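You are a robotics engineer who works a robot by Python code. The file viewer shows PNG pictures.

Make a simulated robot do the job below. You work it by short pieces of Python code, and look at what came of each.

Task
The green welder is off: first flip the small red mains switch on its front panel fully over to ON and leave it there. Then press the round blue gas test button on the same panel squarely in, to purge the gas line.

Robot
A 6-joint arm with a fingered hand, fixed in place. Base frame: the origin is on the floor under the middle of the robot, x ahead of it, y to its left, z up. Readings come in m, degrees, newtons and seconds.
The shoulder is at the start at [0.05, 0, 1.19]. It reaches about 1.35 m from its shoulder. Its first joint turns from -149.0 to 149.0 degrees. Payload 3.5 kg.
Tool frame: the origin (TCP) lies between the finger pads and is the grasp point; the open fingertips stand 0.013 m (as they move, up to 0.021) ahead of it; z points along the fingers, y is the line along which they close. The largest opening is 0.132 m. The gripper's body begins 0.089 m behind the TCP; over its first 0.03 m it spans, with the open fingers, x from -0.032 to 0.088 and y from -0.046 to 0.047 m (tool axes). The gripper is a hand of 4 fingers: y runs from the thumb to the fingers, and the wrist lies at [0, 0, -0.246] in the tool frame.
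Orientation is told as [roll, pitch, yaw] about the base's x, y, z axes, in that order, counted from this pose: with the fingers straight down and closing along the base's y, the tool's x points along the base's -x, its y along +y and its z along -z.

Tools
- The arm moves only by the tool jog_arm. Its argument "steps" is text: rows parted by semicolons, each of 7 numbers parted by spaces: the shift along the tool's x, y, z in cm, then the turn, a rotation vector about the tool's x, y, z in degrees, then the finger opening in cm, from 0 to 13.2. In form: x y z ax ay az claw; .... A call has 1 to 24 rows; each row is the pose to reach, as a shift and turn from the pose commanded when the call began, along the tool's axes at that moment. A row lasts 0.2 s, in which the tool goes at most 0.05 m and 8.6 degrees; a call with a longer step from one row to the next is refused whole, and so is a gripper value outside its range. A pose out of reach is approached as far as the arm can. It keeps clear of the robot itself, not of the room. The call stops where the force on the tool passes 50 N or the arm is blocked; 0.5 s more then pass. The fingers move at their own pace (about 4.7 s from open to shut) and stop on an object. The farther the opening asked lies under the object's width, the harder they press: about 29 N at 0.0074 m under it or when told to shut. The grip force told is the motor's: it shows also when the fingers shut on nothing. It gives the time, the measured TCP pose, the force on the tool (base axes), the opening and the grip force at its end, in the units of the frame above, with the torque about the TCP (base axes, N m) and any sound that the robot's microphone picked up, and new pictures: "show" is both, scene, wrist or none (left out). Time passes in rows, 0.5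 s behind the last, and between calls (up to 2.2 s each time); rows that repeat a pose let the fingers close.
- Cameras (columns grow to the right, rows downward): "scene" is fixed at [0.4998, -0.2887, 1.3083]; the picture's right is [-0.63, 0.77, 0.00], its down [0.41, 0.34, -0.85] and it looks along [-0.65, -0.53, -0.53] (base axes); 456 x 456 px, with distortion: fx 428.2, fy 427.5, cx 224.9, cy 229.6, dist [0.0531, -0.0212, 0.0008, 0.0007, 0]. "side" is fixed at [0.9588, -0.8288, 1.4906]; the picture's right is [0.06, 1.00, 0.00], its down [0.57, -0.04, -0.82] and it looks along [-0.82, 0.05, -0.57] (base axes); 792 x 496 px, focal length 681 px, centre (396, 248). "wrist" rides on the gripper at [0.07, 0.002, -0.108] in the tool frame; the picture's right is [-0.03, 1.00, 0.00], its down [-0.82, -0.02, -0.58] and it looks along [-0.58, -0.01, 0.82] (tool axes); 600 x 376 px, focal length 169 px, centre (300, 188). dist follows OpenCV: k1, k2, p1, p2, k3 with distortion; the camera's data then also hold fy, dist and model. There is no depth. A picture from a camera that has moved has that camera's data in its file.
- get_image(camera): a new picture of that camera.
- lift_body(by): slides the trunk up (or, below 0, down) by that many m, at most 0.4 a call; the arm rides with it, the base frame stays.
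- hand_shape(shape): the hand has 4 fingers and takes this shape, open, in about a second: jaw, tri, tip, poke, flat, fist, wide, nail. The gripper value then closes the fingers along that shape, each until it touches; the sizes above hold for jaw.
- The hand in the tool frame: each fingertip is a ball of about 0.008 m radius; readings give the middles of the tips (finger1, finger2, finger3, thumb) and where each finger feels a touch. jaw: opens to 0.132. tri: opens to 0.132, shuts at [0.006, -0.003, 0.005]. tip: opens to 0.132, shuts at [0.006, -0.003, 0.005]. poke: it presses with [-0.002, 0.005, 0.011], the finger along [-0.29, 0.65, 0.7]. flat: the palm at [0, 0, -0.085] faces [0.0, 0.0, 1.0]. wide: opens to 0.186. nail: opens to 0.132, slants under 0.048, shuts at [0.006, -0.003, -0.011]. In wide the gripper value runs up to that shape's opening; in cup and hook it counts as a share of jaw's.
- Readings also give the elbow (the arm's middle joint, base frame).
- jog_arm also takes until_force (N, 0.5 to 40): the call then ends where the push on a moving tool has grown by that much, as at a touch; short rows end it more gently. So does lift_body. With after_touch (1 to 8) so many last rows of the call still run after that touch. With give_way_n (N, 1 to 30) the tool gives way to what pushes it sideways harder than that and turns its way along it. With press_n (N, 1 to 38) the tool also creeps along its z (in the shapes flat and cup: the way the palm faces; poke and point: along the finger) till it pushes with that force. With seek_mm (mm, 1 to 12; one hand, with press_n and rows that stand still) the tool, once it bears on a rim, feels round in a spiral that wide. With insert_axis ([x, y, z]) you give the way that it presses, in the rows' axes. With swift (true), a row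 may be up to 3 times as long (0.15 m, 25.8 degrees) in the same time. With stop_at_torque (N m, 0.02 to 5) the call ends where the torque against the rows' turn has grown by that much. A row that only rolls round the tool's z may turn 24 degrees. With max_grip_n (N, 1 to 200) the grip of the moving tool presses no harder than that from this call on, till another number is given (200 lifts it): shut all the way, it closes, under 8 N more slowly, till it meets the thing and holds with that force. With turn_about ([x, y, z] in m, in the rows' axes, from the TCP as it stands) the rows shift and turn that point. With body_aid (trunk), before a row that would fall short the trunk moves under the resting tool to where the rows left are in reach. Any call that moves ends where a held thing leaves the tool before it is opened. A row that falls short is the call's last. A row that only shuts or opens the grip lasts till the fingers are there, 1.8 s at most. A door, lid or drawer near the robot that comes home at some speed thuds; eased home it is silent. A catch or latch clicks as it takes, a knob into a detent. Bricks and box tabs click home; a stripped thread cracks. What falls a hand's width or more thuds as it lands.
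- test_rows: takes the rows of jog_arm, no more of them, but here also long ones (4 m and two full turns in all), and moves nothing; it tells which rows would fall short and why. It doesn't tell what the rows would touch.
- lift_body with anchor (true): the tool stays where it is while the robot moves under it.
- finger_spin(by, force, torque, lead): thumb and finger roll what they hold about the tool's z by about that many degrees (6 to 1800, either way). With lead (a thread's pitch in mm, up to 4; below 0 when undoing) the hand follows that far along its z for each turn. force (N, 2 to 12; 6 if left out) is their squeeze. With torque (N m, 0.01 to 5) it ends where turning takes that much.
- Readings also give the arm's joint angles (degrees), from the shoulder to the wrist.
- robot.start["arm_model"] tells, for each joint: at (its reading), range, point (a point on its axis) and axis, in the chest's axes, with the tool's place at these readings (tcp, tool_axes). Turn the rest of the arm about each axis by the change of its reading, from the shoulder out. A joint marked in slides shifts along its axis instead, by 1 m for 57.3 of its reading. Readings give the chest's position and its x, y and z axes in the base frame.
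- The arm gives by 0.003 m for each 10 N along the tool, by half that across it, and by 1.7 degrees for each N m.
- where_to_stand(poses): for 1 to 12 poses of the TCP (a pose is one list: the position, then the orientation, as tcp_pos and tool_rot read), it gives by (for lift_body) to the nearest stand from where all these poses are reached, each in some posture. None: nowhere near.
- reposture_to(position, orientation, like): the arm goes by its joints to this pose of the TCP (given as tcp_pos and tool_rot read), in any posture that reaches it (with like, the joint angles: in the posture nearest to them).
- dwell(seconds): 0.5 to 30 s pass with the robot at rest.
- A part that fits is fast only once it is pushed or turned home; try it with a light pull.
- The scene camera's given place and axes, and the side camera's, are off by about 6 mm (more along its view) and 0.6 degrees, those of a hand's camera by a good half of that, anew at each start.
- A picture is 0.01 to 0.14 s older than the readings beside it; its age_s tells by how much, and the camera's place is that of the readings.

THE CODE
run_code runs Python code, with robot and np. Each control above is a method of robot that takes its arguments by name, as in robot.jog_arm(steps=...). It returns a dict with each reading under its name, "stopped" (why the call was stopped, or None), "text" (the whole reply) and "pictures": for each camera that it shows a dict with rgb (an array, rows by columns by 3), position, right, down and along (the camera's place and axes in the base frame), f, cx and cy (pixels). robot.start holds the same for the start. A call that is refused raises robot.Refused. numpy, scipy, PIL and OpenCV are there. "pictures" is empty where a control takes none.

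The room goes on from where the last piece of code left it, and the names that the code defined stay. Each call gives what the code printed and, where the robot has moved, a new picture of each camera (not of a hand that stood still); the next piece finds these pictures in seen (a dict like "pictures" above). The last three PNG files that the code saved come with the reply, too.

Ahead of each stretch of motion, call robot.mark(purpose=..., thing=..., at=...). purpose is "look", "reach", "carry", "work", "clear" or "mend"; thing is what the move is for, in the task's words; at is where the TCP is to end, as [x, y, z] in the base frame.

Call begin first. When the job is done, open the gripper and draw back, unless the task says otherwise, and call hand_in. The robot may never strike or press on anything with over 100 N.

Request:
begin()

```text
The code runs in /workdir/runs/start0.
time_s: 0.0
tcp_pos: [-0.2687, -0.4902, 0.9449]
tool_rot: [0.0, -0.1, -0.1]
contact_force: [0.3, 0.4, -1.5]
torque: [-0.01, 0.02, -0.02]
finger_gap: 0.1319
gripper_force: 0.0
shape: jaw
fingertips: [[0.0179, 0.0737, 0.0048], [-0.018, 0.0738, 0.0049], [-0.0181, -0.0739, 0.0054], [0.0184, -0.0739, 0.0047]]
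joint angles: [123.0, 0.0, 3.0, 3.0, 0.0, -90.0, 147.0]
elbow: [-0.2165, -0.4057, 1.193]
trunk travel left (down, up): [-0.855, 0.115]
chest position: [0.0009, -0.0008, 1.1896]
chest axes: [[1.0, 0.0, 0.0], [0.0, 1.0, 0.0], [0.0, 0.0, 1.0]]
at 0 s; pictures: scene, wrist, side
```

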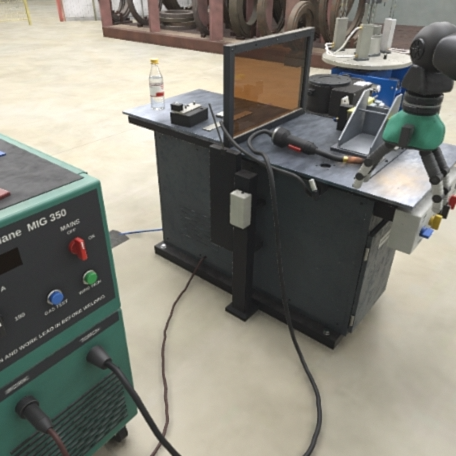

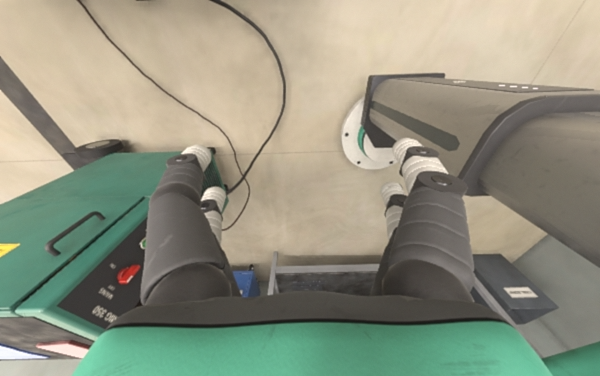

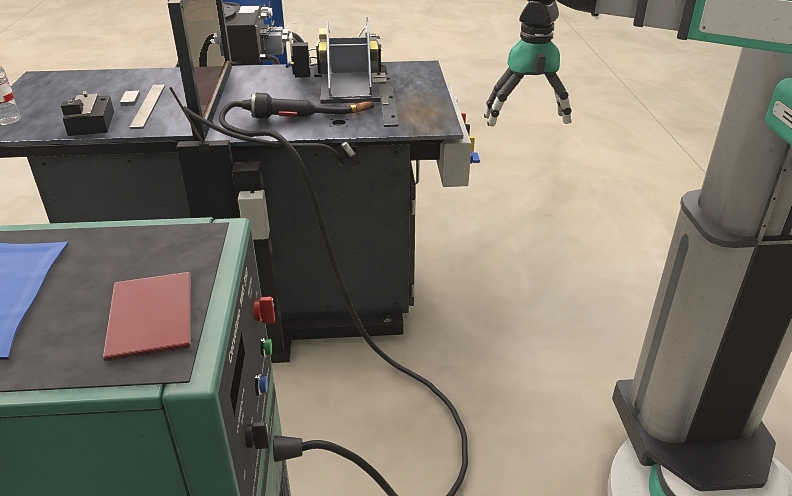

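```python
from PIL import Image
import cv2
s=robot.start
print(s.keys())
for k,v in s.items():
    if k not in('pictures','text'): print(k,v)
P=s['pictures']
for k,v in P.items():
    print(k,{a:b for a,b in v.items() if a!='rgb'})
def crop(p,box,sc,name):
    im=Image.fromarray(p['rgb']).crop(box)
    im=im.resize((im.width*sc,im.height*sc),Image.BICUBIC); im.save(name)
crop(P['scene'],(0,180,140,340),7,'a.png')
crop(P['side'],(200,260,320,470),5,'b.png')
crop(P['wrist'],(40,210,180,350),7,'c.png')
```

```text
dict_keys(['stopped', 'text', 'time_s', 'tcp_pos', 'tool_rot', 'contact_force', 'torque', 'finger_gap', 'gripper_force', 'shape', 'fingertips', 'joint angles', 'elbow', 'trunk travel left (down, up)', 'chest position', 'chest axes', 'pictures', 'arm_model'])
stopped None
time_s 0.0
tcp_pos [-0.2687, -0.4902, 0.9449]
tool_rot [0.0, -0.1, -0.1]
contact_force [0.3, 0.4, -1.5]
torque [-0.01, 0.02, -0.02]
finger_gap 0.1319
gripper_force 0.0
shape jaw
fingertips [[0.0179, 0.0737, 0.0048], [-0.018, 0.0738, 0.0049], [-0.0181, -0.0739, 0.0054], [0.0184, -0.0739, 0.0047]]
joint angles [123.0, 0.0, 3.0, 3.0, 0.0, -90.0, 147.0]
elbow [-0.2165, -0.4057, 1.193]
trunk travel left (down, up) [-0.855, 0.115]
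chest position [0.0009, -0.0008, 1.1896]
chest axes [[1.0, 0.0, 0.0], [0.0, 1.0, 0.0], [0.0, 0.0, 1.0]]
arm_model {'at': [123.01, 0.01, 3.0, 3.0, 0.0, -90.0, 146.98], 'range': [[-147.0, 147.0], [0.0, 0.0], [0.0, 18.0], [0.0, 18.0], [-164.0, 164.0], [-115.0, 115.0], [-172.0, 172.0]], 'point': [[0.05, 0.0, -0.11], [0.05, 0.0, 0.0], [-0.1747, -0.3458, 0.0], [-0.2141, -0.4064, 0.0], [-0.2141, -0.4064, 0.0], [-0.2686, -0.4903, 0.0], [-0.2686, -0.4903, -0.065]], 'axis': [[0.0, 0.0, -1.0], [0.0, 0.0, 0.0], [-0.5449, -0.8385, 0.0], [-0.5449, -0.8385, 0.0], [-0.5449, -0.8385, 0.0], [-0.8385, 0.5449, 0.0001], [0.0, 0.0, -1.0]], 'slides': [False, False, True, True, False, False, False], 'tcp': [-0.2686, -0.4903, -0.2463], 'tool_axes': [[-1.0, -0.0001, 0.0], [-0.0001, 1.0, 0.0], [0.0, 0.0, -1.0]]}
scene {'position': array([ 0.4998, -0.2887,  1.3083]), 'right': array([-0.6324,  0.7746,  0.    ]), 'down': array([ 0.4142,  0.3381, -0.8451]), 'along': array([-0.6546, -0.5345, -0.5347]), 'f': 428.2, 'cx': 224.9, 'cy': 229.6, 'fy': 427.5, 'dist': array([ 0.0531, -0.0212,  0.0008,  0.0007,  0.    ]), 'model': 'radial', 'age_s': 0.126}
wrist {'position': array([-0.3384, -0.4894,  1.0493]), 'right': array([2.620e-02, 9.997e-01, 9.000e-04]), 'down': array([ 0.8166, -0.0219,  0.5769]), 'along': array([ 0.5767, -0.0143, -0.8168]), 'f': 169.4, 'cx': 300.0, 'cy': 188.0, 'age_s': 0.026}
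side {'position': array([ 0.9588, -0.8288,  1.4906]), 'right': array([0.0627, 0.998 , 0.    ]), 'down': array([ 0.5663, -0.0356, -0.8235]), 'along': array([-0.8218,  0.0516, -0.5674]), 'f': 681.4, 'cx': 396.0, 'cy': 248.0, 'age_s': 0.094}
at 0 s; pictures: a.png, b.png, c.png
```

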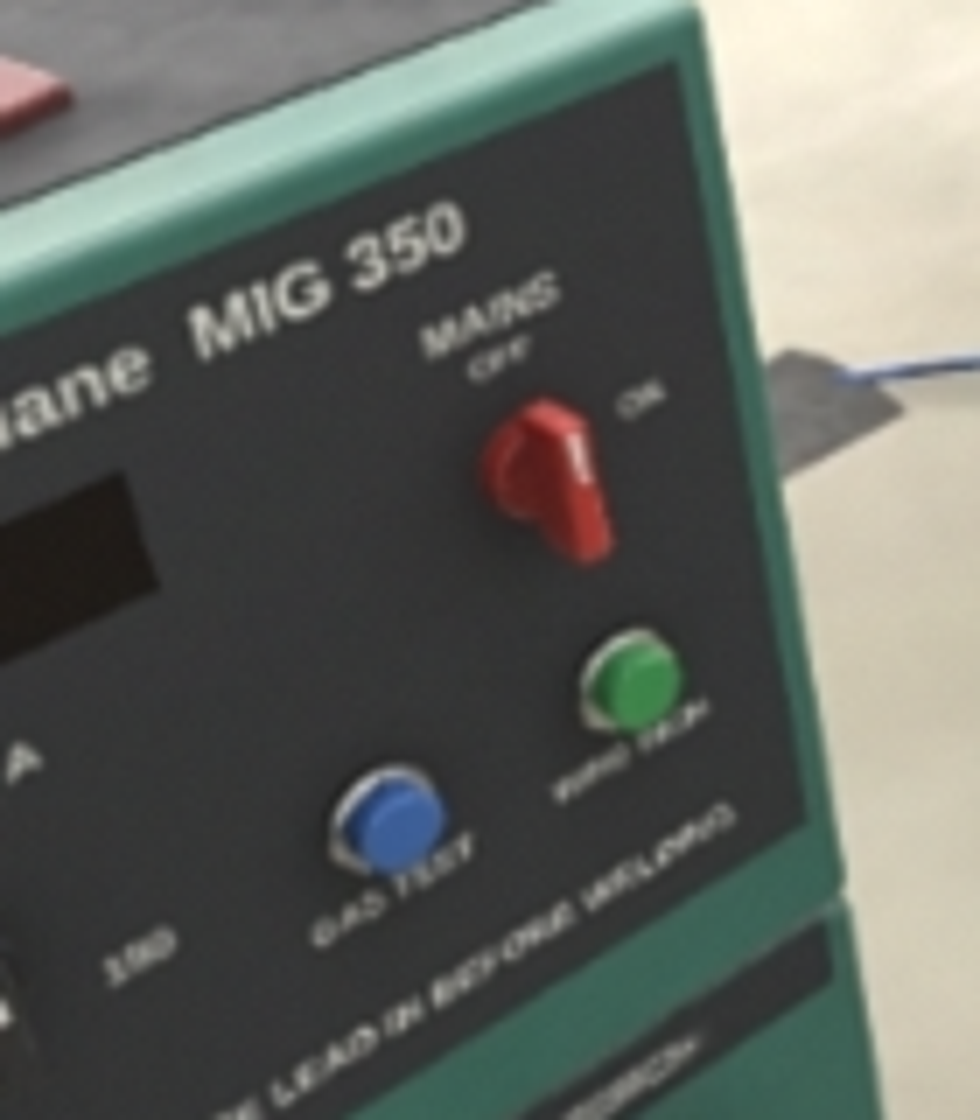

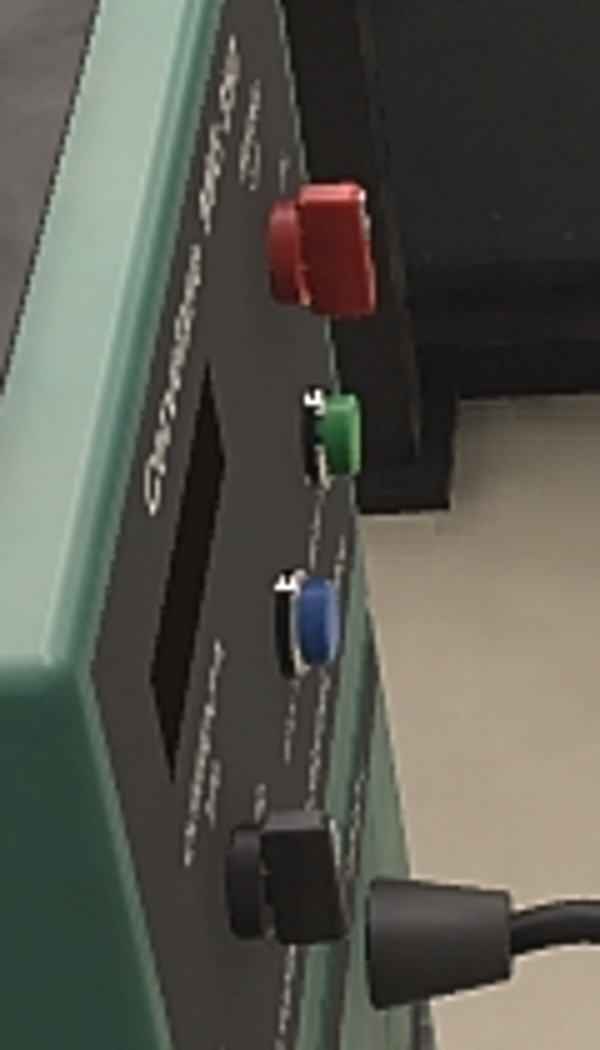

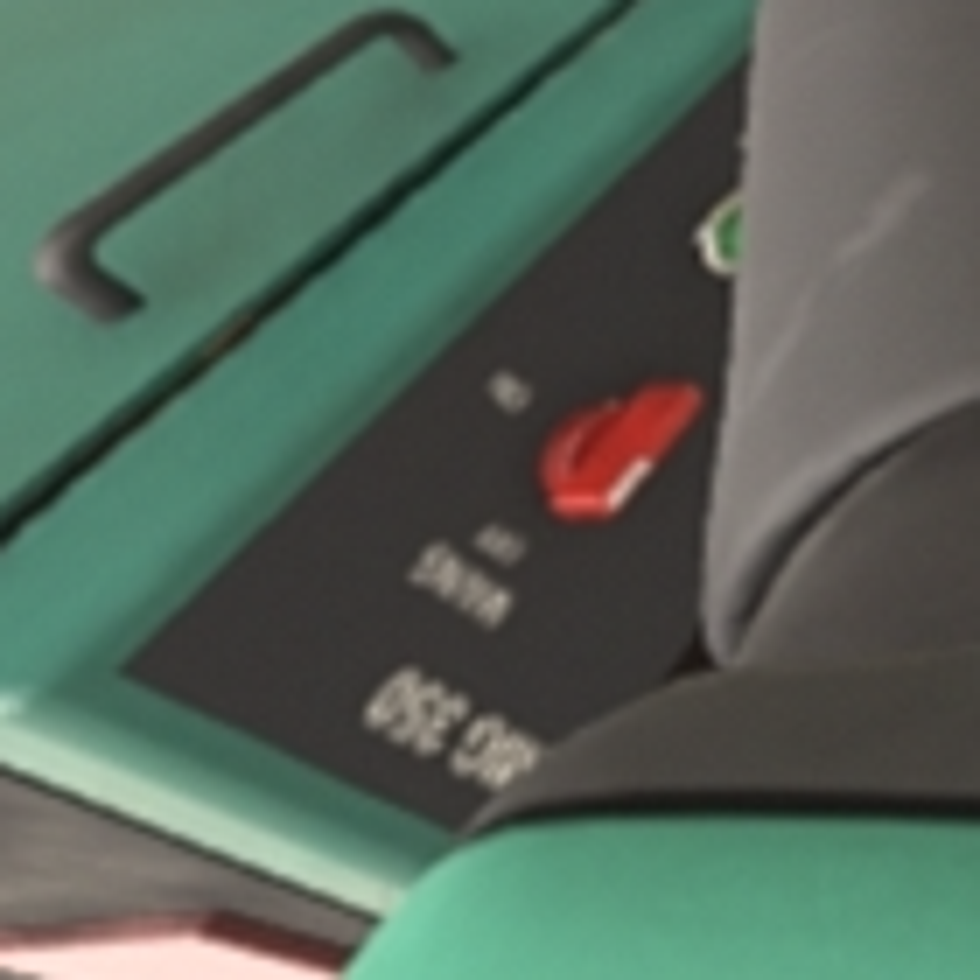

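```python
def ray(p,u,v):
    if 'dist' in p:
        K=np.array([[p['f'],0,p['cx']],[0,p['fy'],p['cy']],[0,0,1]])
        x,y=cv2.undistortPoints(np.array([[[u,v]]],float),K,np.array(p['dist']))[0,0]
    else: x,y=(u-p['cx'])/p['f'],(v-p['cy'])/p['f']
    d=np.array(p['along'])+x*np.array(p['right'])+y*np.array(p['down'])
    return np.array(p['position']),d/np.linalg.norm(d)
def proj(p,X):
    d=np.array(X)-p['position']; x,y,z=d@p['right'],d@p['down'],d@p['along']
    x,y=x/z,y/z
    if 'dist' in p:
        k1,k2,p1,p2,k3=p['dist'];r=x*x+y*y;c=1+k1*r+k2*r*r+k3*r**3
        x,y=x*c+2*p1*x*y+p2*(r+2*x*x),y*c+p1*(r+2*y*y)+2*p2*x*y
    return np.array([p['cx']+p['f']*x,p['cy']+p.get('fy',p['f'])*y])
def tri(obs):
    A=np.zeros((3,3));b=np.zeros(3)
    for p,uv in obs:
        o,d=ray(p,*uv);M=np.eye(3)-np.outer(d,d);A+=M;b+=M@o
    X=np.linalg.solve(A,b)
    return X,[np.round(proj(p,X)-uv,1) for p,uv in obs]
sc=lambda x,y:(P['scene'],(x/7-.5,180+y/7-.5))
sd=lambda x,y:(P['side'],(200+x/5-.5,260+y/5-.5))
wr=lambda x,y:(P['wrist'],(40+x/7-.5,210+y/7-.5))
np.set_printoptions(precision=4,suppress=True)
print('blue',tri([sc(400,826),sd(325,622)]))
print('green',tri([sc(643,684),sd(350,434)]))
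print('white top',tri([sc(573,433),sd(361,196),wr(613,503)]))
print('white bot',tri([sc(586,483),sd(367,245),wr(648,462)]))
print('ON',tri([sc(641,400),sd(285,165),wr(508,392)]))
print('MAINS',tri([sc(490,316),sd(252,135),wr(462,585)]))
print('panel TR',tri([sc(679,62),wr(120,668)]))
print('disp TR',tri([sc(124,470),sd(209,365)]))
print('disp BR',tri([sc(161,587),sd(224,460)]))
crop(P['side'],(150,200,330,496),4,'b.png')
crop(P['scene'],(0,130,160,456),4,'a.png')
```

```text
blue (array([ 0.1944, -0.9858,  0.7144]), [array([ 0. , -0.2]), array([0.1, 0.3])])
green (array([ 0.1098, -0.9855,  0.7151]), [array([ 0. , -0.2]), array([0.1, 0.3])])
white top (array([ 0.121 , -0.9706,  0.8219]), [array([ 1.2, -0.1]), array([-0.4,  1.5]), array([-0.8,  0.9])])
white bot (array([ 0.1217, -0.9703,  0.8045]), [array([0.6, 0. ]), array([-0.3,  0.7]), array([-0.3,  0.4])])
ON (array([ 0.0786, -1.0014,  0.8008]), [array([ 1.5, -0.8]), array([-0.6,  2.2]), array([-0.4,  0.8])])
MAINS (array([ 0.1217, -1.0017,  0.8497]), [array([1., 0.]), array([-1. ,  0.7]), array([-0. ,  0.6])])
panel TR (array([ 0.0476, -1.0026,  0.9025]), [array([0. , 0.1]), array([-0.2,  0.1])])
disp TR (array([ 0.2338, -0.9986,  0.8568]), [array([0. , 0.1]), array([-0., -0.])])
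disp BR (array([ 0.2331, -0.999 ,  0.8191]), [array([ 0.1, -0.5]), array([0.2, 0.6])])
at 0 s; pictures: b.png, a.png
```

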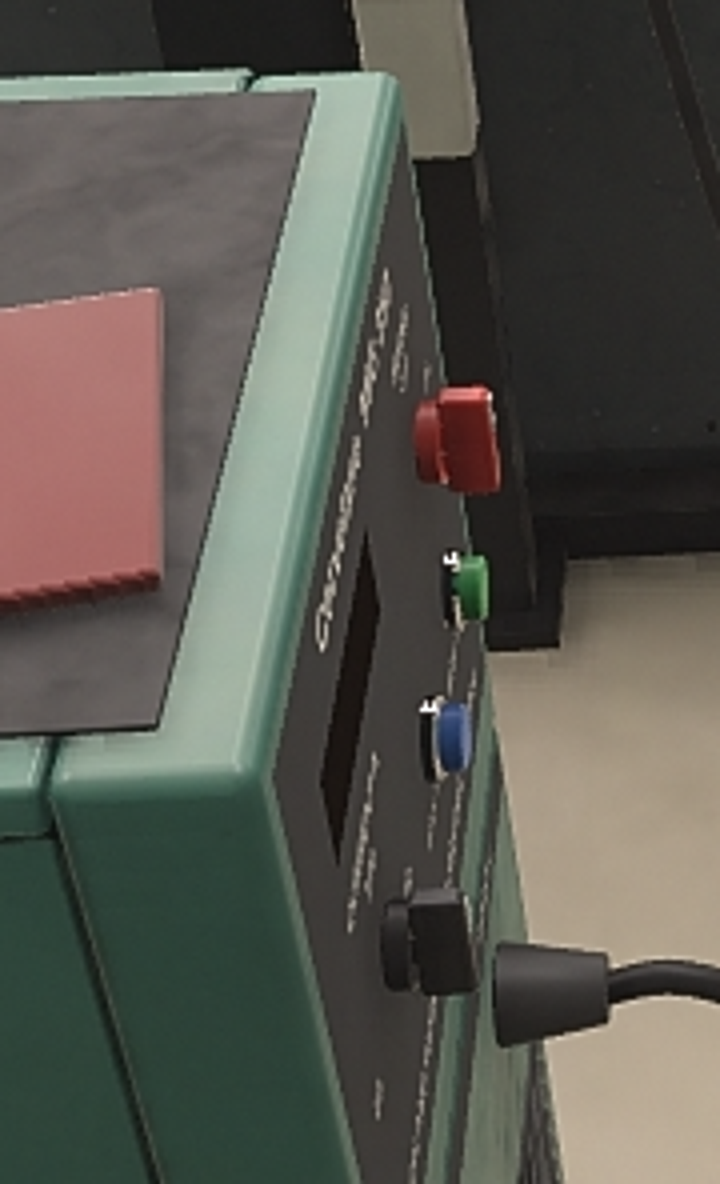

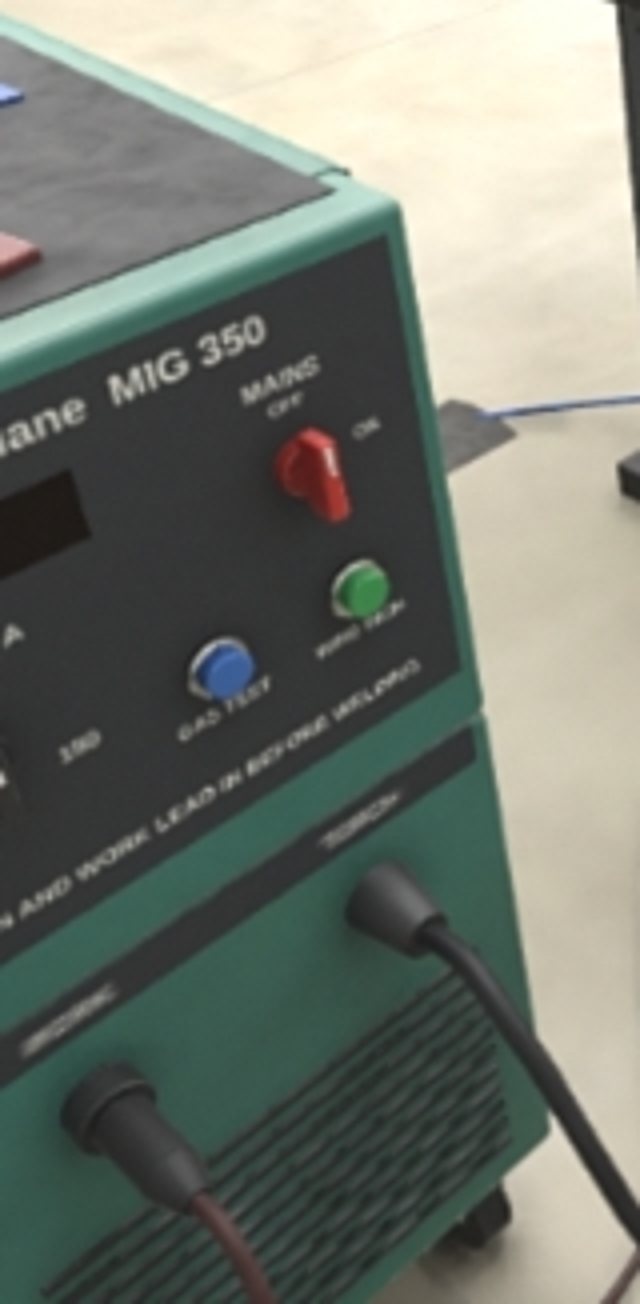

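```python
def hit(p,uv,ax,val):
    o,d=ray(p,*uv); return o+d*(val-o[ax])/d[ax]
def rect(p,y,x0,x1,z0,z1,res=0.0002):
    xs=np.arange(x1,x0,-res);zs=np.arange(z1,z0,-res)
    X,Z=np.meshgrid(xs,zs);W=np.stack([X,np.full_like(X,y),Z],-1)
    uv=proj(p,W)
    return cv2.remap(p['rgb'],uv[0].astype('f4'),uv[1].astype('f4'),cv2.INTER_CUBIC)
a=rect(P['scene'],-0.9705,0.07,0.17,0.75,0.85);b=rect(P['scene'],-1.001,0.07,0.17,0.75,0.85)
c=rect(P['wrist'],-0.9705,0.07,0.17,0.75,0.85);d=rect(P['wrist'],-1.001,0.07,0.17,0.75,0.85)
Image.fromarray(np.vstack([np.hstack([a,b]),np.hstack([c,d])])).save('a.png')
# yaw from the top mat's front edge
s4=lambda x,y:(150+x/4-.5,200+y/4-.5)
c4=lambda x,y:(x/4-.5,130+y/4-.5)
print(tri([(P['side'],s4(316,91)),(P['scene'],c4(336,188))]))
z=tri([(P['side'],s4(316,91)),(P['scene'],c4(336,188))])[0][2]
print(hit(P['side'],s4(316,91),2,z),hit(P['side'],s4(158,725),2,z))
print(hit(P['scene'],c4(336,188),2,z),hit(P['scene'],c4(0,313),2,z))
from scipy.spatial.transform import Rotation as Rot
R0=np.diag([-1.,1,-1])
def rpy2R(r): return Rot.from_euler('xyz',r,degrees=True).as_matrix()@R0
def R2rpy(R): return Rot.from_matrix(R@R0).as_euler('xyz',degrees=True)
def Rface(roll):
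    # tool z along -y; roll 0: tool x up (camera above)
    z=np.array([0,-1.,0]);x=np.array([0,0,1.]);y=np.cross(z,x)
    return np.stack([x,y,z],1)@Rot.from_euler('z',roll,degrees=True).as_matrix()
for r in(0,90,180,-90):
    print(r,R2rpy(Rface(r)),robot.where_to_stand(poses=[[0.1215,-0.98,0.801]+list(R2rpy(Rface(r))),[0.1215,-0.85,0.801]+list(R2rpy(Rface(r)))])['text'])
```

```text
(array([ 0.0541, -1.0315,  0.9245]), [array([0.1, 0.6]), array([ 0.1, -0.4])])
[ 0.0524 -1.0319  0.9245] [ 0.3906 -1.0299  0.9245]
[ 0.0554 -1.0299  0.9245] [ 0.2293 -1.0337  0.9245]
solution.py:74: UserWarning: Gimbal lock detected. Setting third angle to zero since it is not possible to uniquely determine all angles.
0 [-90.  90.   0.] by: None
90 [-90.   0.   0.] by: None
180 [-90. -90.   0.] by: None
-90 [ 90.   0. 180.] by: None
at 0 s; pictures: scene, wrist, side, a.png
```

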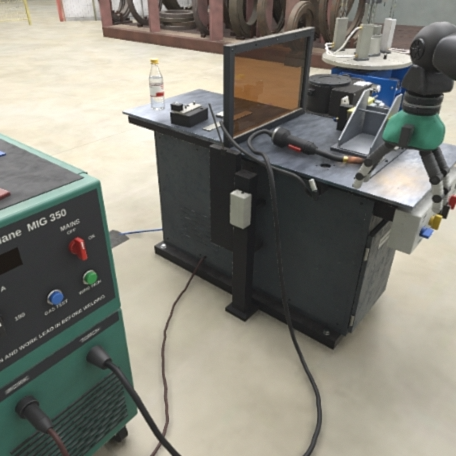

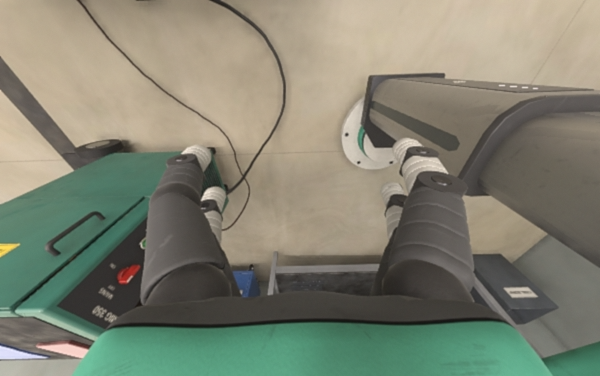

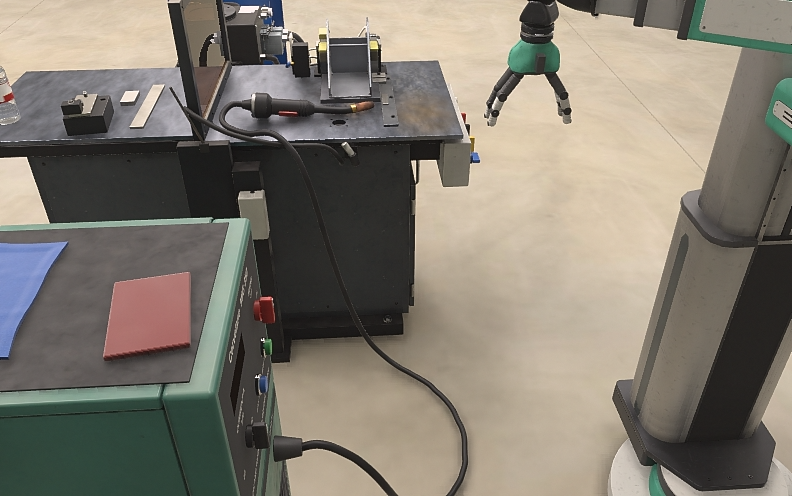

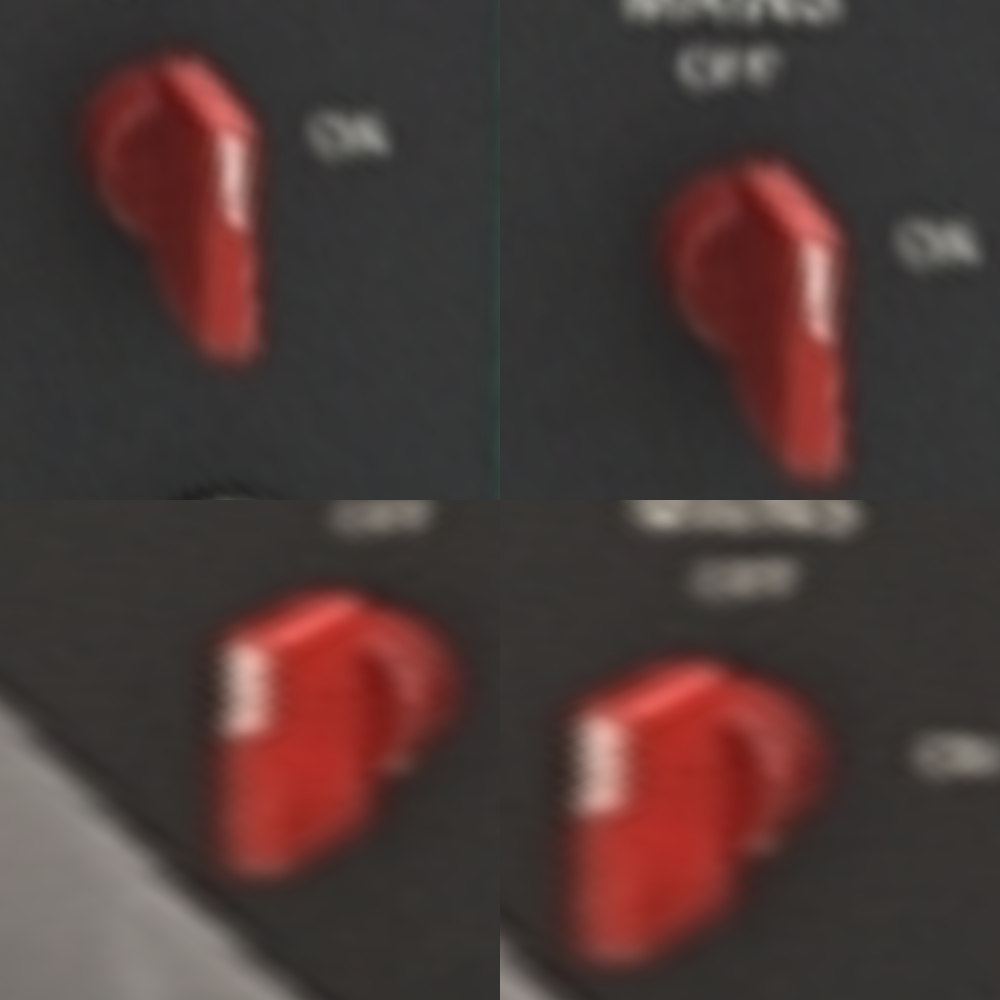

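```python
import warnings; warnings.filterwarnings('ignore')
def Rf(roll,pitch=0,yaw=0):
    return Rot.from_euler('z',yaw,degrees=True).as_matrix()@Rot.from_euler('x',pitch,degrees=True).as_matrix()@Rface(roll)
print(Rf(0,20))
for z in (1.19,1.0,0.9,0.8,0.715):
  for pit in (0,10,30):
    out=[]
    for r in (0,90,180,-90):
        out.append(robot.where_to_stand(poses=[[0.1215,-0.98,z]+[float(a) for a in R2rpy(Rf(r,pit))]])['text'])
    print(z,pit,out)
```

```text
[[ 0.     -1.      0.    ]
 [-0.342   0.     -0.9397]
 [ 0.9397  0.     -0.342 ]]
1.19 0 ['by: 0.0', 'by: 0.0', 'by: 0.0', 'by: 0.0']
1.19 10 ['by: None', 'by: None', 'by: None', 'by: None']
1.19 30 ['by: None', 'by: None', 'by: None', 'by: None']
1.0 0 ['by: None', 'by: None', 'by: None', 'by: None']
1.0 10 ['by: None', 'by: None', 'by: None', 'by: None']
1.0 30 ['by: None', 'by: None', 'by: None', 'by: None']
0.9 0 ['by: None', 'by: None', 'by: None', 'by: None']
0.9 10 ['by: None', 'by: None', 'by: None', 'by: None']
0.9 30 ['by: None', 'by: None', 'by: None', 'by: None']
0.8 0 ['by: None', 'by: None', 'by: None', 'by: None']
0.8 10 ['by: None', 'by: None', 'by: None', 'by: None']
0.8 30 ['by: None', 'by: None', 'by: None', 'by: None']
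0.715 0 ['by: None', 'by: None', 'by: None', 'by: None']
0.715 10 ['by: None', 'by: None', 'by: None', 'by: None']
0.715 30 ['by: None', 'by: None', 'by: None', 'by: None']
at 0 s; pictures: scene, wrist, side
```

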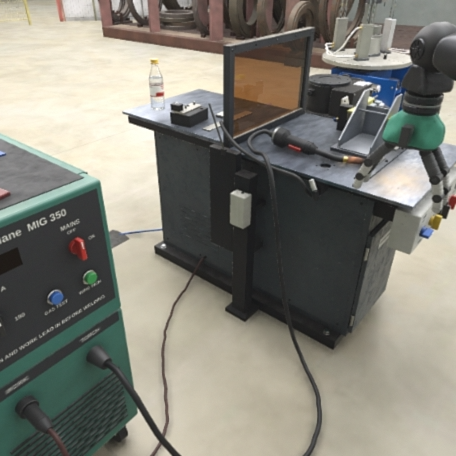

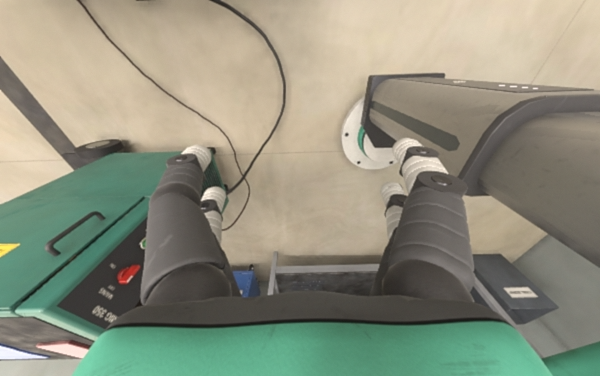

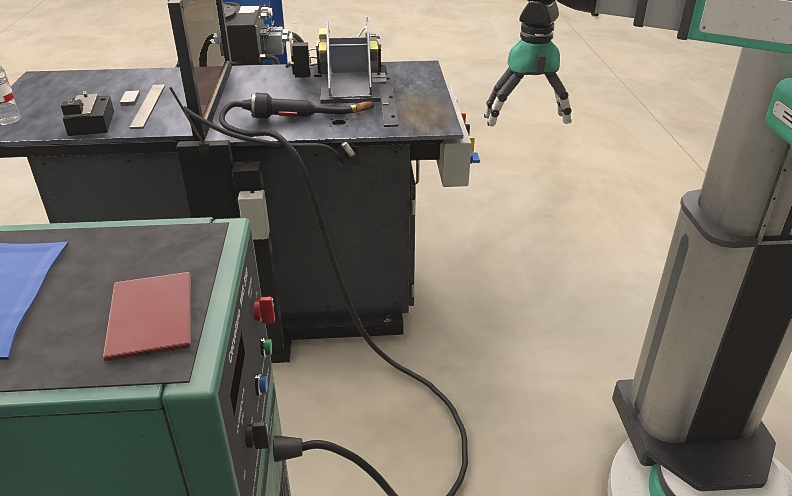

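```python
for z in (1.17,1.14,1.09,0.99,0.89,0.84,0.79,0.74):
    print(z,robot.where_to_stand(poses=[[0.1215,-0.98,z]+[float(a) for a in R2rpy(Rf(0))]])['text'])
for dz in (2,4,6,10,20,39):
    print(dz,robot.test_rows(steps=f"0 0 {dz} 0 0 0 13.2")['text'])
def rows(p0,Ra,poses):
    out=[]
    for p,R,g in poses:
        d=Ra.T@(np.array(p)-p0)*100; a=Rot.from_matrix(Ra.T@R).as_rotvec(degrees=True)
        out.append(' '.join('%.3f'%v for v in list(d)+list(a)+[g]))
    return '; '.join(out)
p0=np.array(s['tcp_pos']);Rs=rpy2R(s['tool_rot'])
for r in (0,90,180,-90):
  for z in (1.19,0.8):
    print(r,z,robot.test_rows(steps=rows(p0,Rs,[([0.1215,-0.85,z],Rf(r),5)]))['text'])
```

```text
1.17 by: None
1.14 by: None
1.09 by: -0.1
0.99 by: -0.2
0.89 by: -0.3
0.84 by: None
0.79 by: -0.4
0.74 by: None
2 would fall short: row 1 (row 1: the arm can't take that pose from this posture; short by 0.02 m and 0.0 degrees; no clear posture reaches the last pose from here; with body_aid the robot looks for a place from which the rows are in reach)
fingertips at the last pose, as now bent (base frame): [[-0.287, -0.416, 0.919], [-0.251, -0.416, 0.919], [-0.251, -0.564, 0.919], [-0.287, -0.564, 0.919]]
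4 would fall short: row 1 (row 1: the arm can't take that pose from this posture; short by 0.039 m and 0.0 degrees; no clear posture reaches the last pose from here; with body_aid the robot looks for a place from which the rows are in reach)
fingertips at the last pose, as now bent (base frame): [[-0.287, -0.416, 0.899], [-0.251, -0.416, 0.899], [-0.251, -0.564, 0.899], [-0.287, -0.564, 0.899]]
6 would fall short: row 1 (row 1: the arm can't take that pose from this posture; short by 0.06 m and 0.0 degrees; no clear posture reaches the last pose from here; with body_aid the robot looks for a place from which the rows are in reach)
fingertips at the last pose, as now bent (base frame): [[-0.287, -0.416, 0.879], [-0.251, -0.416, 0.879], [-0.251, -0.564, 0.879], [-0.287, -0.564, 0.879]]
10 would fall short: row 1 (row 1: the arm can't take that pose from this posture; short by 0.099 m and 0.0 degrees; the last pose is in reach with the trunk moved by -0.1 m; with body_aid the robot looks for a place from which the rows are in reach)
fingertips at the last pose, as now bent (base frame): [[-0.287, -0.416, 0.839], [-0.251, -0.416, 0.839], [-0.251, -0.564, 0.839], [-0.287, -0.564, 0.839]]
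20 would fall short: row 1 (row 1: the arm can't take that pose from this posture; short by 0.199 m and 0.0 degrees; the last pose is in reach with the trunk moved by -0.2 m; with body_aid the robot looks for a place from which the rows are in reach)
fingertips at the last pose, as now bent (base frame): [[-0.287, -0.416, 0.739], [-0.251, -0.416, 0.739], [-0.251, -0.564, 0.739], [-0.287, -0.564, 0.739]]
39 would fall short: row 1 (row 1: the arm can't take that pose from this posture; short by 0.389 m and 0.0 degrees; no clear posture reaches the last pose from here; with body_aid the robot looks for a place from which the rows are in reach)
fingertips at the last pose, as now bent (base frame): [[-0.287, -0.416, 0.549], [-0.251, -0.416, 0.549], [-0.251, -0.564, 0.549], [-0.287, -0.564, 0.549]]
0 1.19 would fall short: row 1 (row 1: the arm can't take that pose from this posture; short by 0.583 m and 120.0 degrees; another posture of the arm reaches the last pose; with body_aid the robot looks for a place from which the rows are in reach)
fingertips at the last pose, as now bent (base frame): [[0.049, -0.854, 1.206], [0.049, -0.854, 1.17], [0.197, -0.854, 1.17], [0.197, -0.854, 1.206]]
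0 0.8 would fall short: row 1 (row 1: the arm can't take that pose from this posture; short by 0.545 m and 120.0 degrees; no clear posture reaches the last pose from here; with body_aid the robot looks for a place from which the rows are in reach)
fingertips at the last pose, as now bent (base frame): [[0.048, -0.854, 0.816], [0.048, -0.854, 0.78], [0.196, -0.854, 0.78], [0.196, -0.854, 0.816]]
90 1.19 would fall short: row 1 (row 1: the arm can't take that pose from this posture; short by 0.582 m and 90.0 degrees; another posture of the arm reaches the last pose; with body_aid the robot looks for a place from which the rows are in reach)
fingertips at the last pose, as now bent (base frame): [[0.105, -0.854, 1.114], [0.141, -0.854, 1.114], [0.141, -0.854, 1.262], [0.105, -0.854, 1.262]]
90 0.8 would fall short: row 1 (row 1: the arm can't take that pose from this posture; short by 0.545 m and 90.0 degrees; no clear posture reaches the last pose from here; with body_aid the robot looks for a place from which the rows are in reach)
fingertips at the last pose, as now bent (base frame): [[0.104, -0.854, 0.724], [0.14, -0.854, 0.724], [0.14, -0.854, 0.872], [0.104, -0.854, 0.872]]
180 1.19 would fall short: row 1 (row 1: the arm can't take that pose from this posture; short by 0.583 m and 119.0 degrees; another posture of the arm reaches the last pose; with body_aid the robot looks for a place from which the rows are in reach)
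fingertips at the last pose, as now bent (base frame): [[0.197, -0.854, 1.17], [0.197, -0.854, 1.206], [0.049, -0.854, 1.206], [0.049, -0.854, 1.17]]
180 0.8 would fall short: row 1 (row 1: the arm can't take that pose from this posture; short by 0.545 m and 118.0 degrees; no clear posture reaches the last pose from here; with body_aid the robot looks for a place from which the rows are in reach)
fingertips at the last pose, as now bent (base frame): [[0.196, -0.854, 0.78], [0.196, -0.854, 0.816], [0.048, -0.854, 0.816], [0.048, -0.854, 0.78]]
-90 1.19 would fall short: row 1 (row 1: the arm can't take that pose from this posture; short by 0.582 m and 178.0 degrees; another posture of the arm reaches the last pose; with body_aid the robot looks for a place from which the rows are in reach)
fingertips at the last pose, as now bent (base frame): [[0.141, -0.854, 1.262], [0.105, -0.854, 1.262], [0.105, -0.854, 1.114], [0.141, -0.854, 1.114]]
-90 0.8 would fall short: row 1 (row 1: the arm can't take that pose from this posture; short by 0.542 m and 177.0 degrees; no clear posture reaches the last pose from here; with body_aid the robot looks for a place from which the rows are in reach)
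fingertips at the last pose, as now bent (base frame): [[0.14, -0.854, 0.872], [0.104, -0.854, 0.872], [0.104, -0.854, 0.724], [0.14, -0.854, 0.724]]
at 0 s; pictures: scene, wrist, side
```

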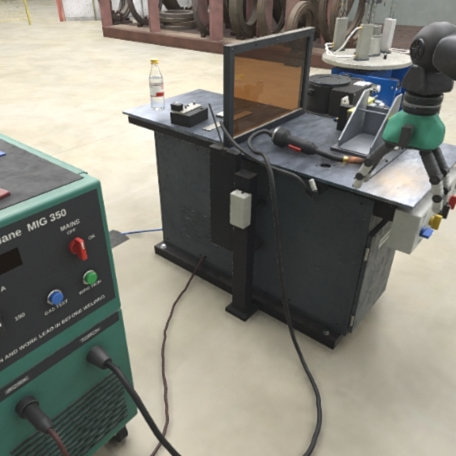

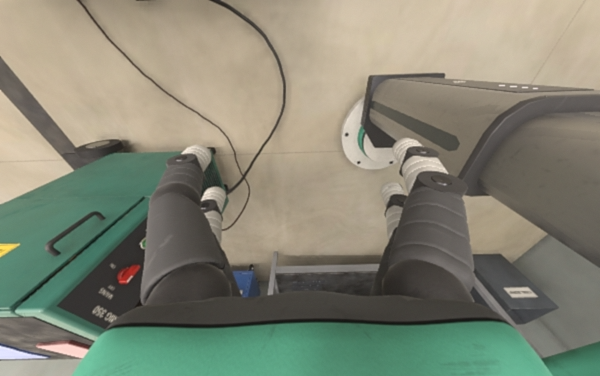

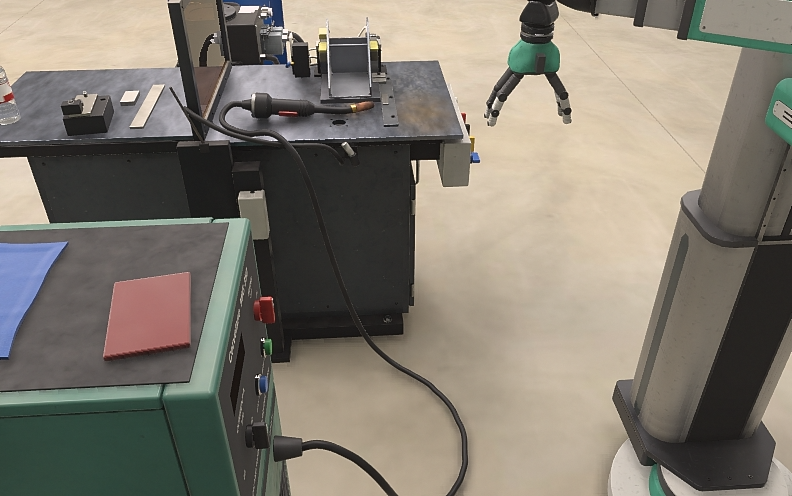

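```python
AM=s['arm_model']
def fk(q,chest):
    R=np.eye(3);t=np.zeros(3)
    for i in range(7):
        d=q[i]-AM['at'][i];ax=np.array(AM['axis'][i],float);pt=np.array(AM['point'][i])
        if not ax.any(): continue
        ax/=np.linalg.norm(ax)
        if AM['slides'][i]: Ri=np.eye(3);ti=ax*d/57.3
        else: Ri=Rot.from_rotvec(ax*np.radians(d)).as_matrix();ti=pt-Ri@pt
        t=R@ti+t;R=R@Ri
    return R@np.array(AM['tcp'])+t+chest,R@np.array(AM['tool_axes']).T
from scipy.optimize import least_squares
q0=np.array(s['joint angles']);ch=np.array(s['chest position'])
print(fk(q0,ch)[0],p0)
off=p0-fk(q0,ch)[0]
def ik(p,R,qi,chest):
    ex=lambda v:np.array([v[0],0,v[1],v[1],v[2],v[3],v[4]])
    def f(v):
        a,b=fk(ex(v),chest);return np.r_[(a-p)[:2]*100,Rot.from_matrix(b.T@R).as_rotvec(degrees=True)]
    r=least_squares(f,[qi[0],qi[2],qi[4],qi[5],qi[6]]);return ex(r.x)
q1=ik(np.array([0.122,-0.88,1.19]),Rf(0),[84,0,4,4,90,6,0],ch+off);print(q1)
N=24
u=np.arange(1,N+1)/N
def ease(u,a=0.2):
    u=np.asarray(u,float);v=1/(1-a)
    return np.where(u<a,v*u*u/(2*a),np.where(u>1-a,1-v*(1-u)**2/(2*a),v*(u-a/2)))
poses=[fk(q0+(q1-q0)*e,ch+off)+(13.2-(13.2-4.5)*min(1,k*1.2),) for e,k in zip(ease(u),u)]
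pp,RR=p0,Rs
for p,R,g in poses:
    print(p,round(np.linalg.norm(p-pp),3),round(np.degrees(Rot.from_matrix(RR.T@R).magnitude()),1));pp,RR=p,R
st1=rows(p0,Rs,poses)
print(robot.test_rows(steps=st1)['text'])
```

```text
[-0.2676 -0.4912  0.9433] [-0.2687 -0.4902  0.9449]
[83.495   0.      4.5251  4.5251 90.0564  6.4971 -0.0467]
[-0.2665 -0.4947  0.9449] 0.005 1.3
[-0.2596 -0.508   0.9452] 0.015 3.7
[-0.2477 -0.5299  0.9465] 0.025 6.1
[-0.23   -0.56    0.9498] 0.035 8.3
[-0.2059 -0.597   0.9567] 0.045 10.4
[-0.1789 -0.6345  0.9672] 0.047 10.7
[-0.1511 -0.6695  0.9806] 0.047 10.3
[-0.1231 -0.7017  0.9965] 0.045 9.8
[-0.0956 -0.7309  1.0144] 0.044 9.3
[-0.0688 -0.7571  1.0339] 0.042 8.8
[-0.0434 -0.7802  1.0544] 0.04 8.3
[-0.0195 -0.8004  1.0753] 0.038 7.8
[ 0.0025 -0.8177  1.096 ] 0.035 7.3
[ 0.0225 -0.8325  1.1159] 0.032 6.7
[ 0.0404 -0.8449  1.1344] 0.029 6.2
[ 0.0565 -0.8551  1.1511] 0.025 5.7
[ 0.0707 -0.8633  1.1654] 0.022 5.2
[ 0.0834 -0.8697  1.1769] 0.018 4.8
[ 0.0949 -0.8745  1.1853] 0.015 4.5
[ 0.1049 -0.8777  1.1902] 0.012 4.0
[ 0.1124 -0.8792  1.1918] 0.008 3.1
[ 0.1177 -0.8798  1.1919] 0.005 2.2
[ 0.1209 -0.88    1.1914] 0.003 1.3
[ 0.122  -0.88    1.1912] 0.001 0.4
every row is in reach
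fingertips at the last pose, as now bent (base frame): [[0.049, -0.884, 1.207], [0.049, -0.884, 1.171], [0.197, -0.884, 1.171], [0.197, -0.884, 1.207]]
at 0 s; pictures: scene, wrist, side
```

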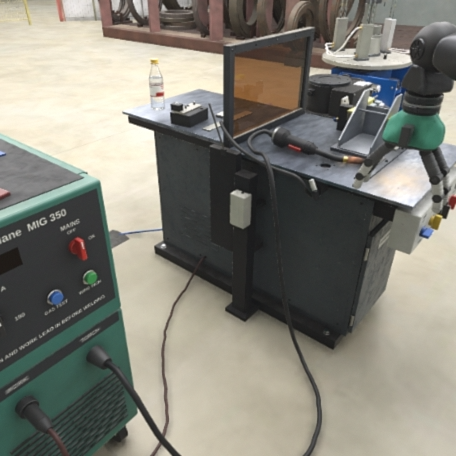

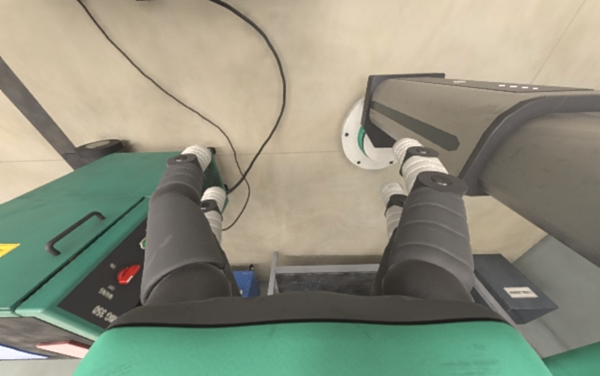

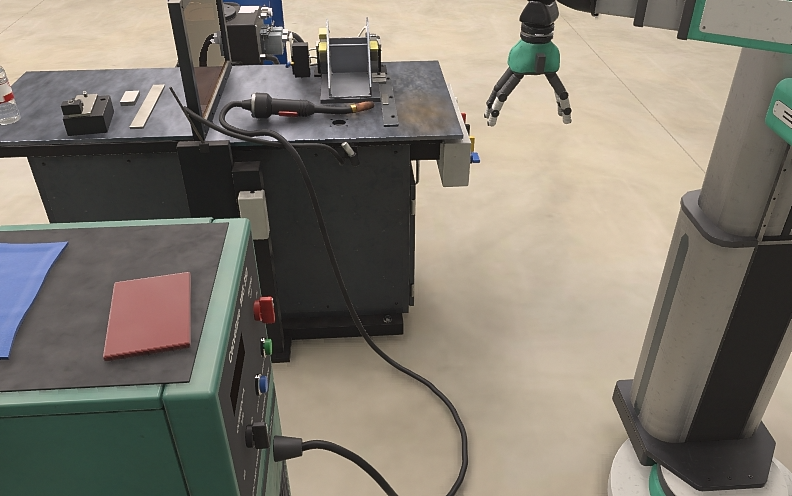

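```python
def timed(fn,N,a=0.15):
    ss=np.linspace(0,1,301);ps=[fn(x) for x in ss];c=[0]
    for (pa,Ra),(pb,Rb) in zip(ps,ps[1:]):
        c.append(c[-1]+max(np.linalg.norm(pb-pa)/0.05,np.degrees(Rot.from_matrix(Ra.T@Rb).magnitude())/8.6))
    print('rows needed',c[-1]/(1-a))
    return [fn(x) for x in np.interp(ease(np.arange(1,N+1)/N,a)*c[-1],c,ss)]
def show(r):
    print(r['text'])
ps=timed(lambda e:fk(q0+(q1-q0)*e,ch+off),24)
poses=[(p,R,13.2-(13.2-4.5)*min(1,k*1.2)) for (p,R),k in zip(ps,u)]
st1=rows(p0,Rs,poses)
t=robot.test_rows(steps=st1)['text'];print(t)
if t.startswith('every'):
    robot.mark(purpose='reach',thing='red mains switch',at=[0.122,-0.88,0.801])
    r=robot.jog_arm(steps=st1);show(r)
    if r['stopped'] is None and np.linalg.norm(np.array(r['tcp_pos'])-ps[-1][0])<0.01:
        r=robot.lift_body(by=round(0.801-ps[-1][0][2],4));show(r)
```

```text
rows needed 20.040465270063557
every row is in reach
fingertips at the last pose, as now bent (base frame): [[0.049, -0.884, 1.207], [0.049, -0.884, 1.171], [0.197, -0.884, 1.171], [0.197, -0.884, 1.207]]
time_s: 5.7
tcp_pos: [0.1234, -0.8783, 1.19]
tool_rot: [38.6, 89.8, 128.9]
contact_force: [0.2, -0.3, 0.1]
torque: [0.02, 0.02, 0.01]
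finger_gap: 0.0458
gripper_force: 0.1
shape: jaw
fingertips: [[0.0174, 0.0308, 0.0052], [-0.0182, 0.0311, 0.0048], [-0.0183, -0.0298, 0.0054], [0.0186, -0.0295, 0.0047]]
joint angles: [83.5, 0.0, 4.5, 4.5, 92.1, 6.4, -2.3]
elbow: [0.1133, -0.5325, 1.1905]
joints allow a turn about the tool's z of: [170.0, -170.0]
trunk travel left (down, up): [-0.855, 0.115]
chest position: [0.0009, -0.0008, 1.19]
chest axes: [[1.0, 0.0, 0.0], [0.0, 1.0, 0.0], [0.0, 0.0, 1.0]]
time_s: 10.5
tcp_pos: [0.1231, -0.8796, 0.7989]
tool_rot: [40.3, 89.9, 130.5]
contact_force: [-0.3, -0.6, -0.4]
torque: [0.02, 0.0, 0.01]
finger_gap: 0.0458
gripper_force: 0.0
shape: jaw
fingertips: [[0.0174, 0.0308, 0.0052], [-0.0182, 0.0311, 0.0048], [-0.0183, -0.0298, 0.0054], [0.0186, -0.0295, 0.0047]]
joint angles: [83.5, 0.0, 4.5, 4.5, 91.6, 6.3, -1.8]
elbow: [0.1132, -0.5336, 0.8012]
trunk travel left (down, up): [-0.465, 0.505]
chest position: [0.0012, 0.0, 0.8003]
chest axes: [[1.0, 0.0, 0.0], [0.0, 1.0, 0.0], [0.0, 0.0, 1.0]]
at 10 s; pictures: scene, wrist, side
```

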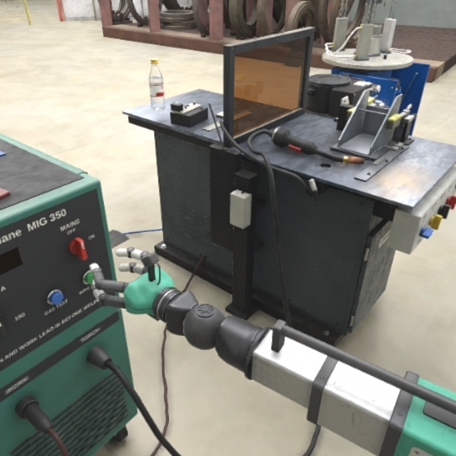

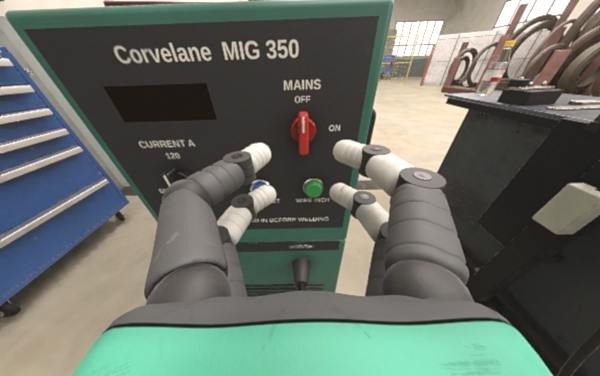

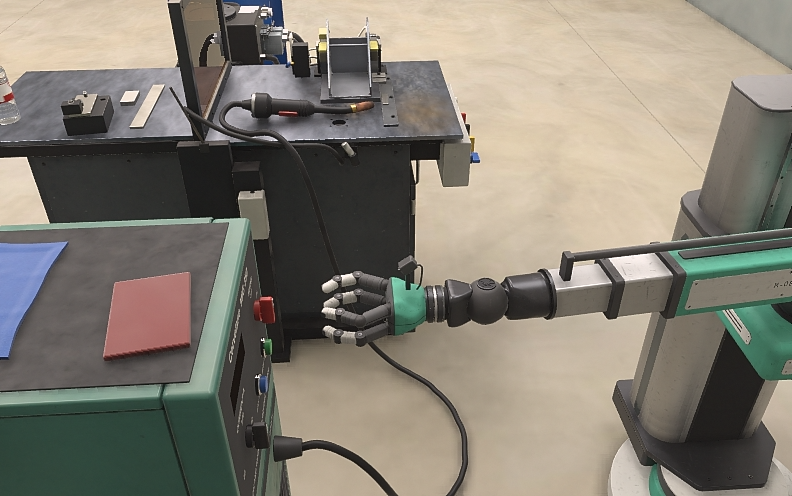

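```python
from PIL import ImageDraw
S1={k:dict(v) for k,v in seen.items()};r1=r
def tipsW(r): return np.array(r['tcp_pos'])+np.array(r['fingertips'])@rpy2R(r['tool_rot']).T
def over(p,box,k,pts,name):
    im=Image.fromarray(p['rgb']).crop(box);im=im.resize((im.width*k,im.height*k),Image.BICUBIC);d=ImageDraw.Draw(im)
    for X,rad in pts:
        uv=proj(p,X);x,y=(uv[0]+.5-box[0])*k,(uv[1]+.5-box[1])*k
        rr=max(2,rad*p['f']/((np.array(X)-p['position'])@p['along'])*k)
        d.ellipse([x-rr,y-rr,x+rr,y+rr],outline=(0,255,255))
    im.save(name)
pts=[(t,0.008) for t in tipsW(r)]+[([0.121,-0.9706,0.8219],0),([0.1217,-0.9703,0.8045],0),([0.1944,-0.9858,0.7144],0),([0.1098,-0.9855,0.7151],0),([0.0786,-1.0014,0.8008],0)]
over(S1['wrist'],(230,70,370,220),7,pts,'a.png')
over(S1['side'],(240,260,380,400),7,pts,'b.png')
over(S1['scene'],(35,215,145,315),9,pts,'c.png')
print(tipsW(r),{a:b for a,b in S1['wrist'].items() if a!='rgb'})
```

```text
[[ 0.0923 -0.8849  0.8163]
 [ 0.092  -0.8845  0.7807]
 [ 0.1529 -0.8849  0.7806]
 [ 0.1526 -0.8842  0.8175]] {'position': array([ 0.1216, -0.7713,  0.8664]), 'right': array([-0.9997, -0.0023, -0.0237]), 'down': array([ 0.018 ,  0.5793, -0.8149]), 'along': array([ 0.0156, -0.8151, -0.5791]), 'f': 169.4, 'cx': 300.0, 'cy': 188.0, 'age_s': 0.038}
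at 10 s; pictures: a.png, b.png, c.png
```

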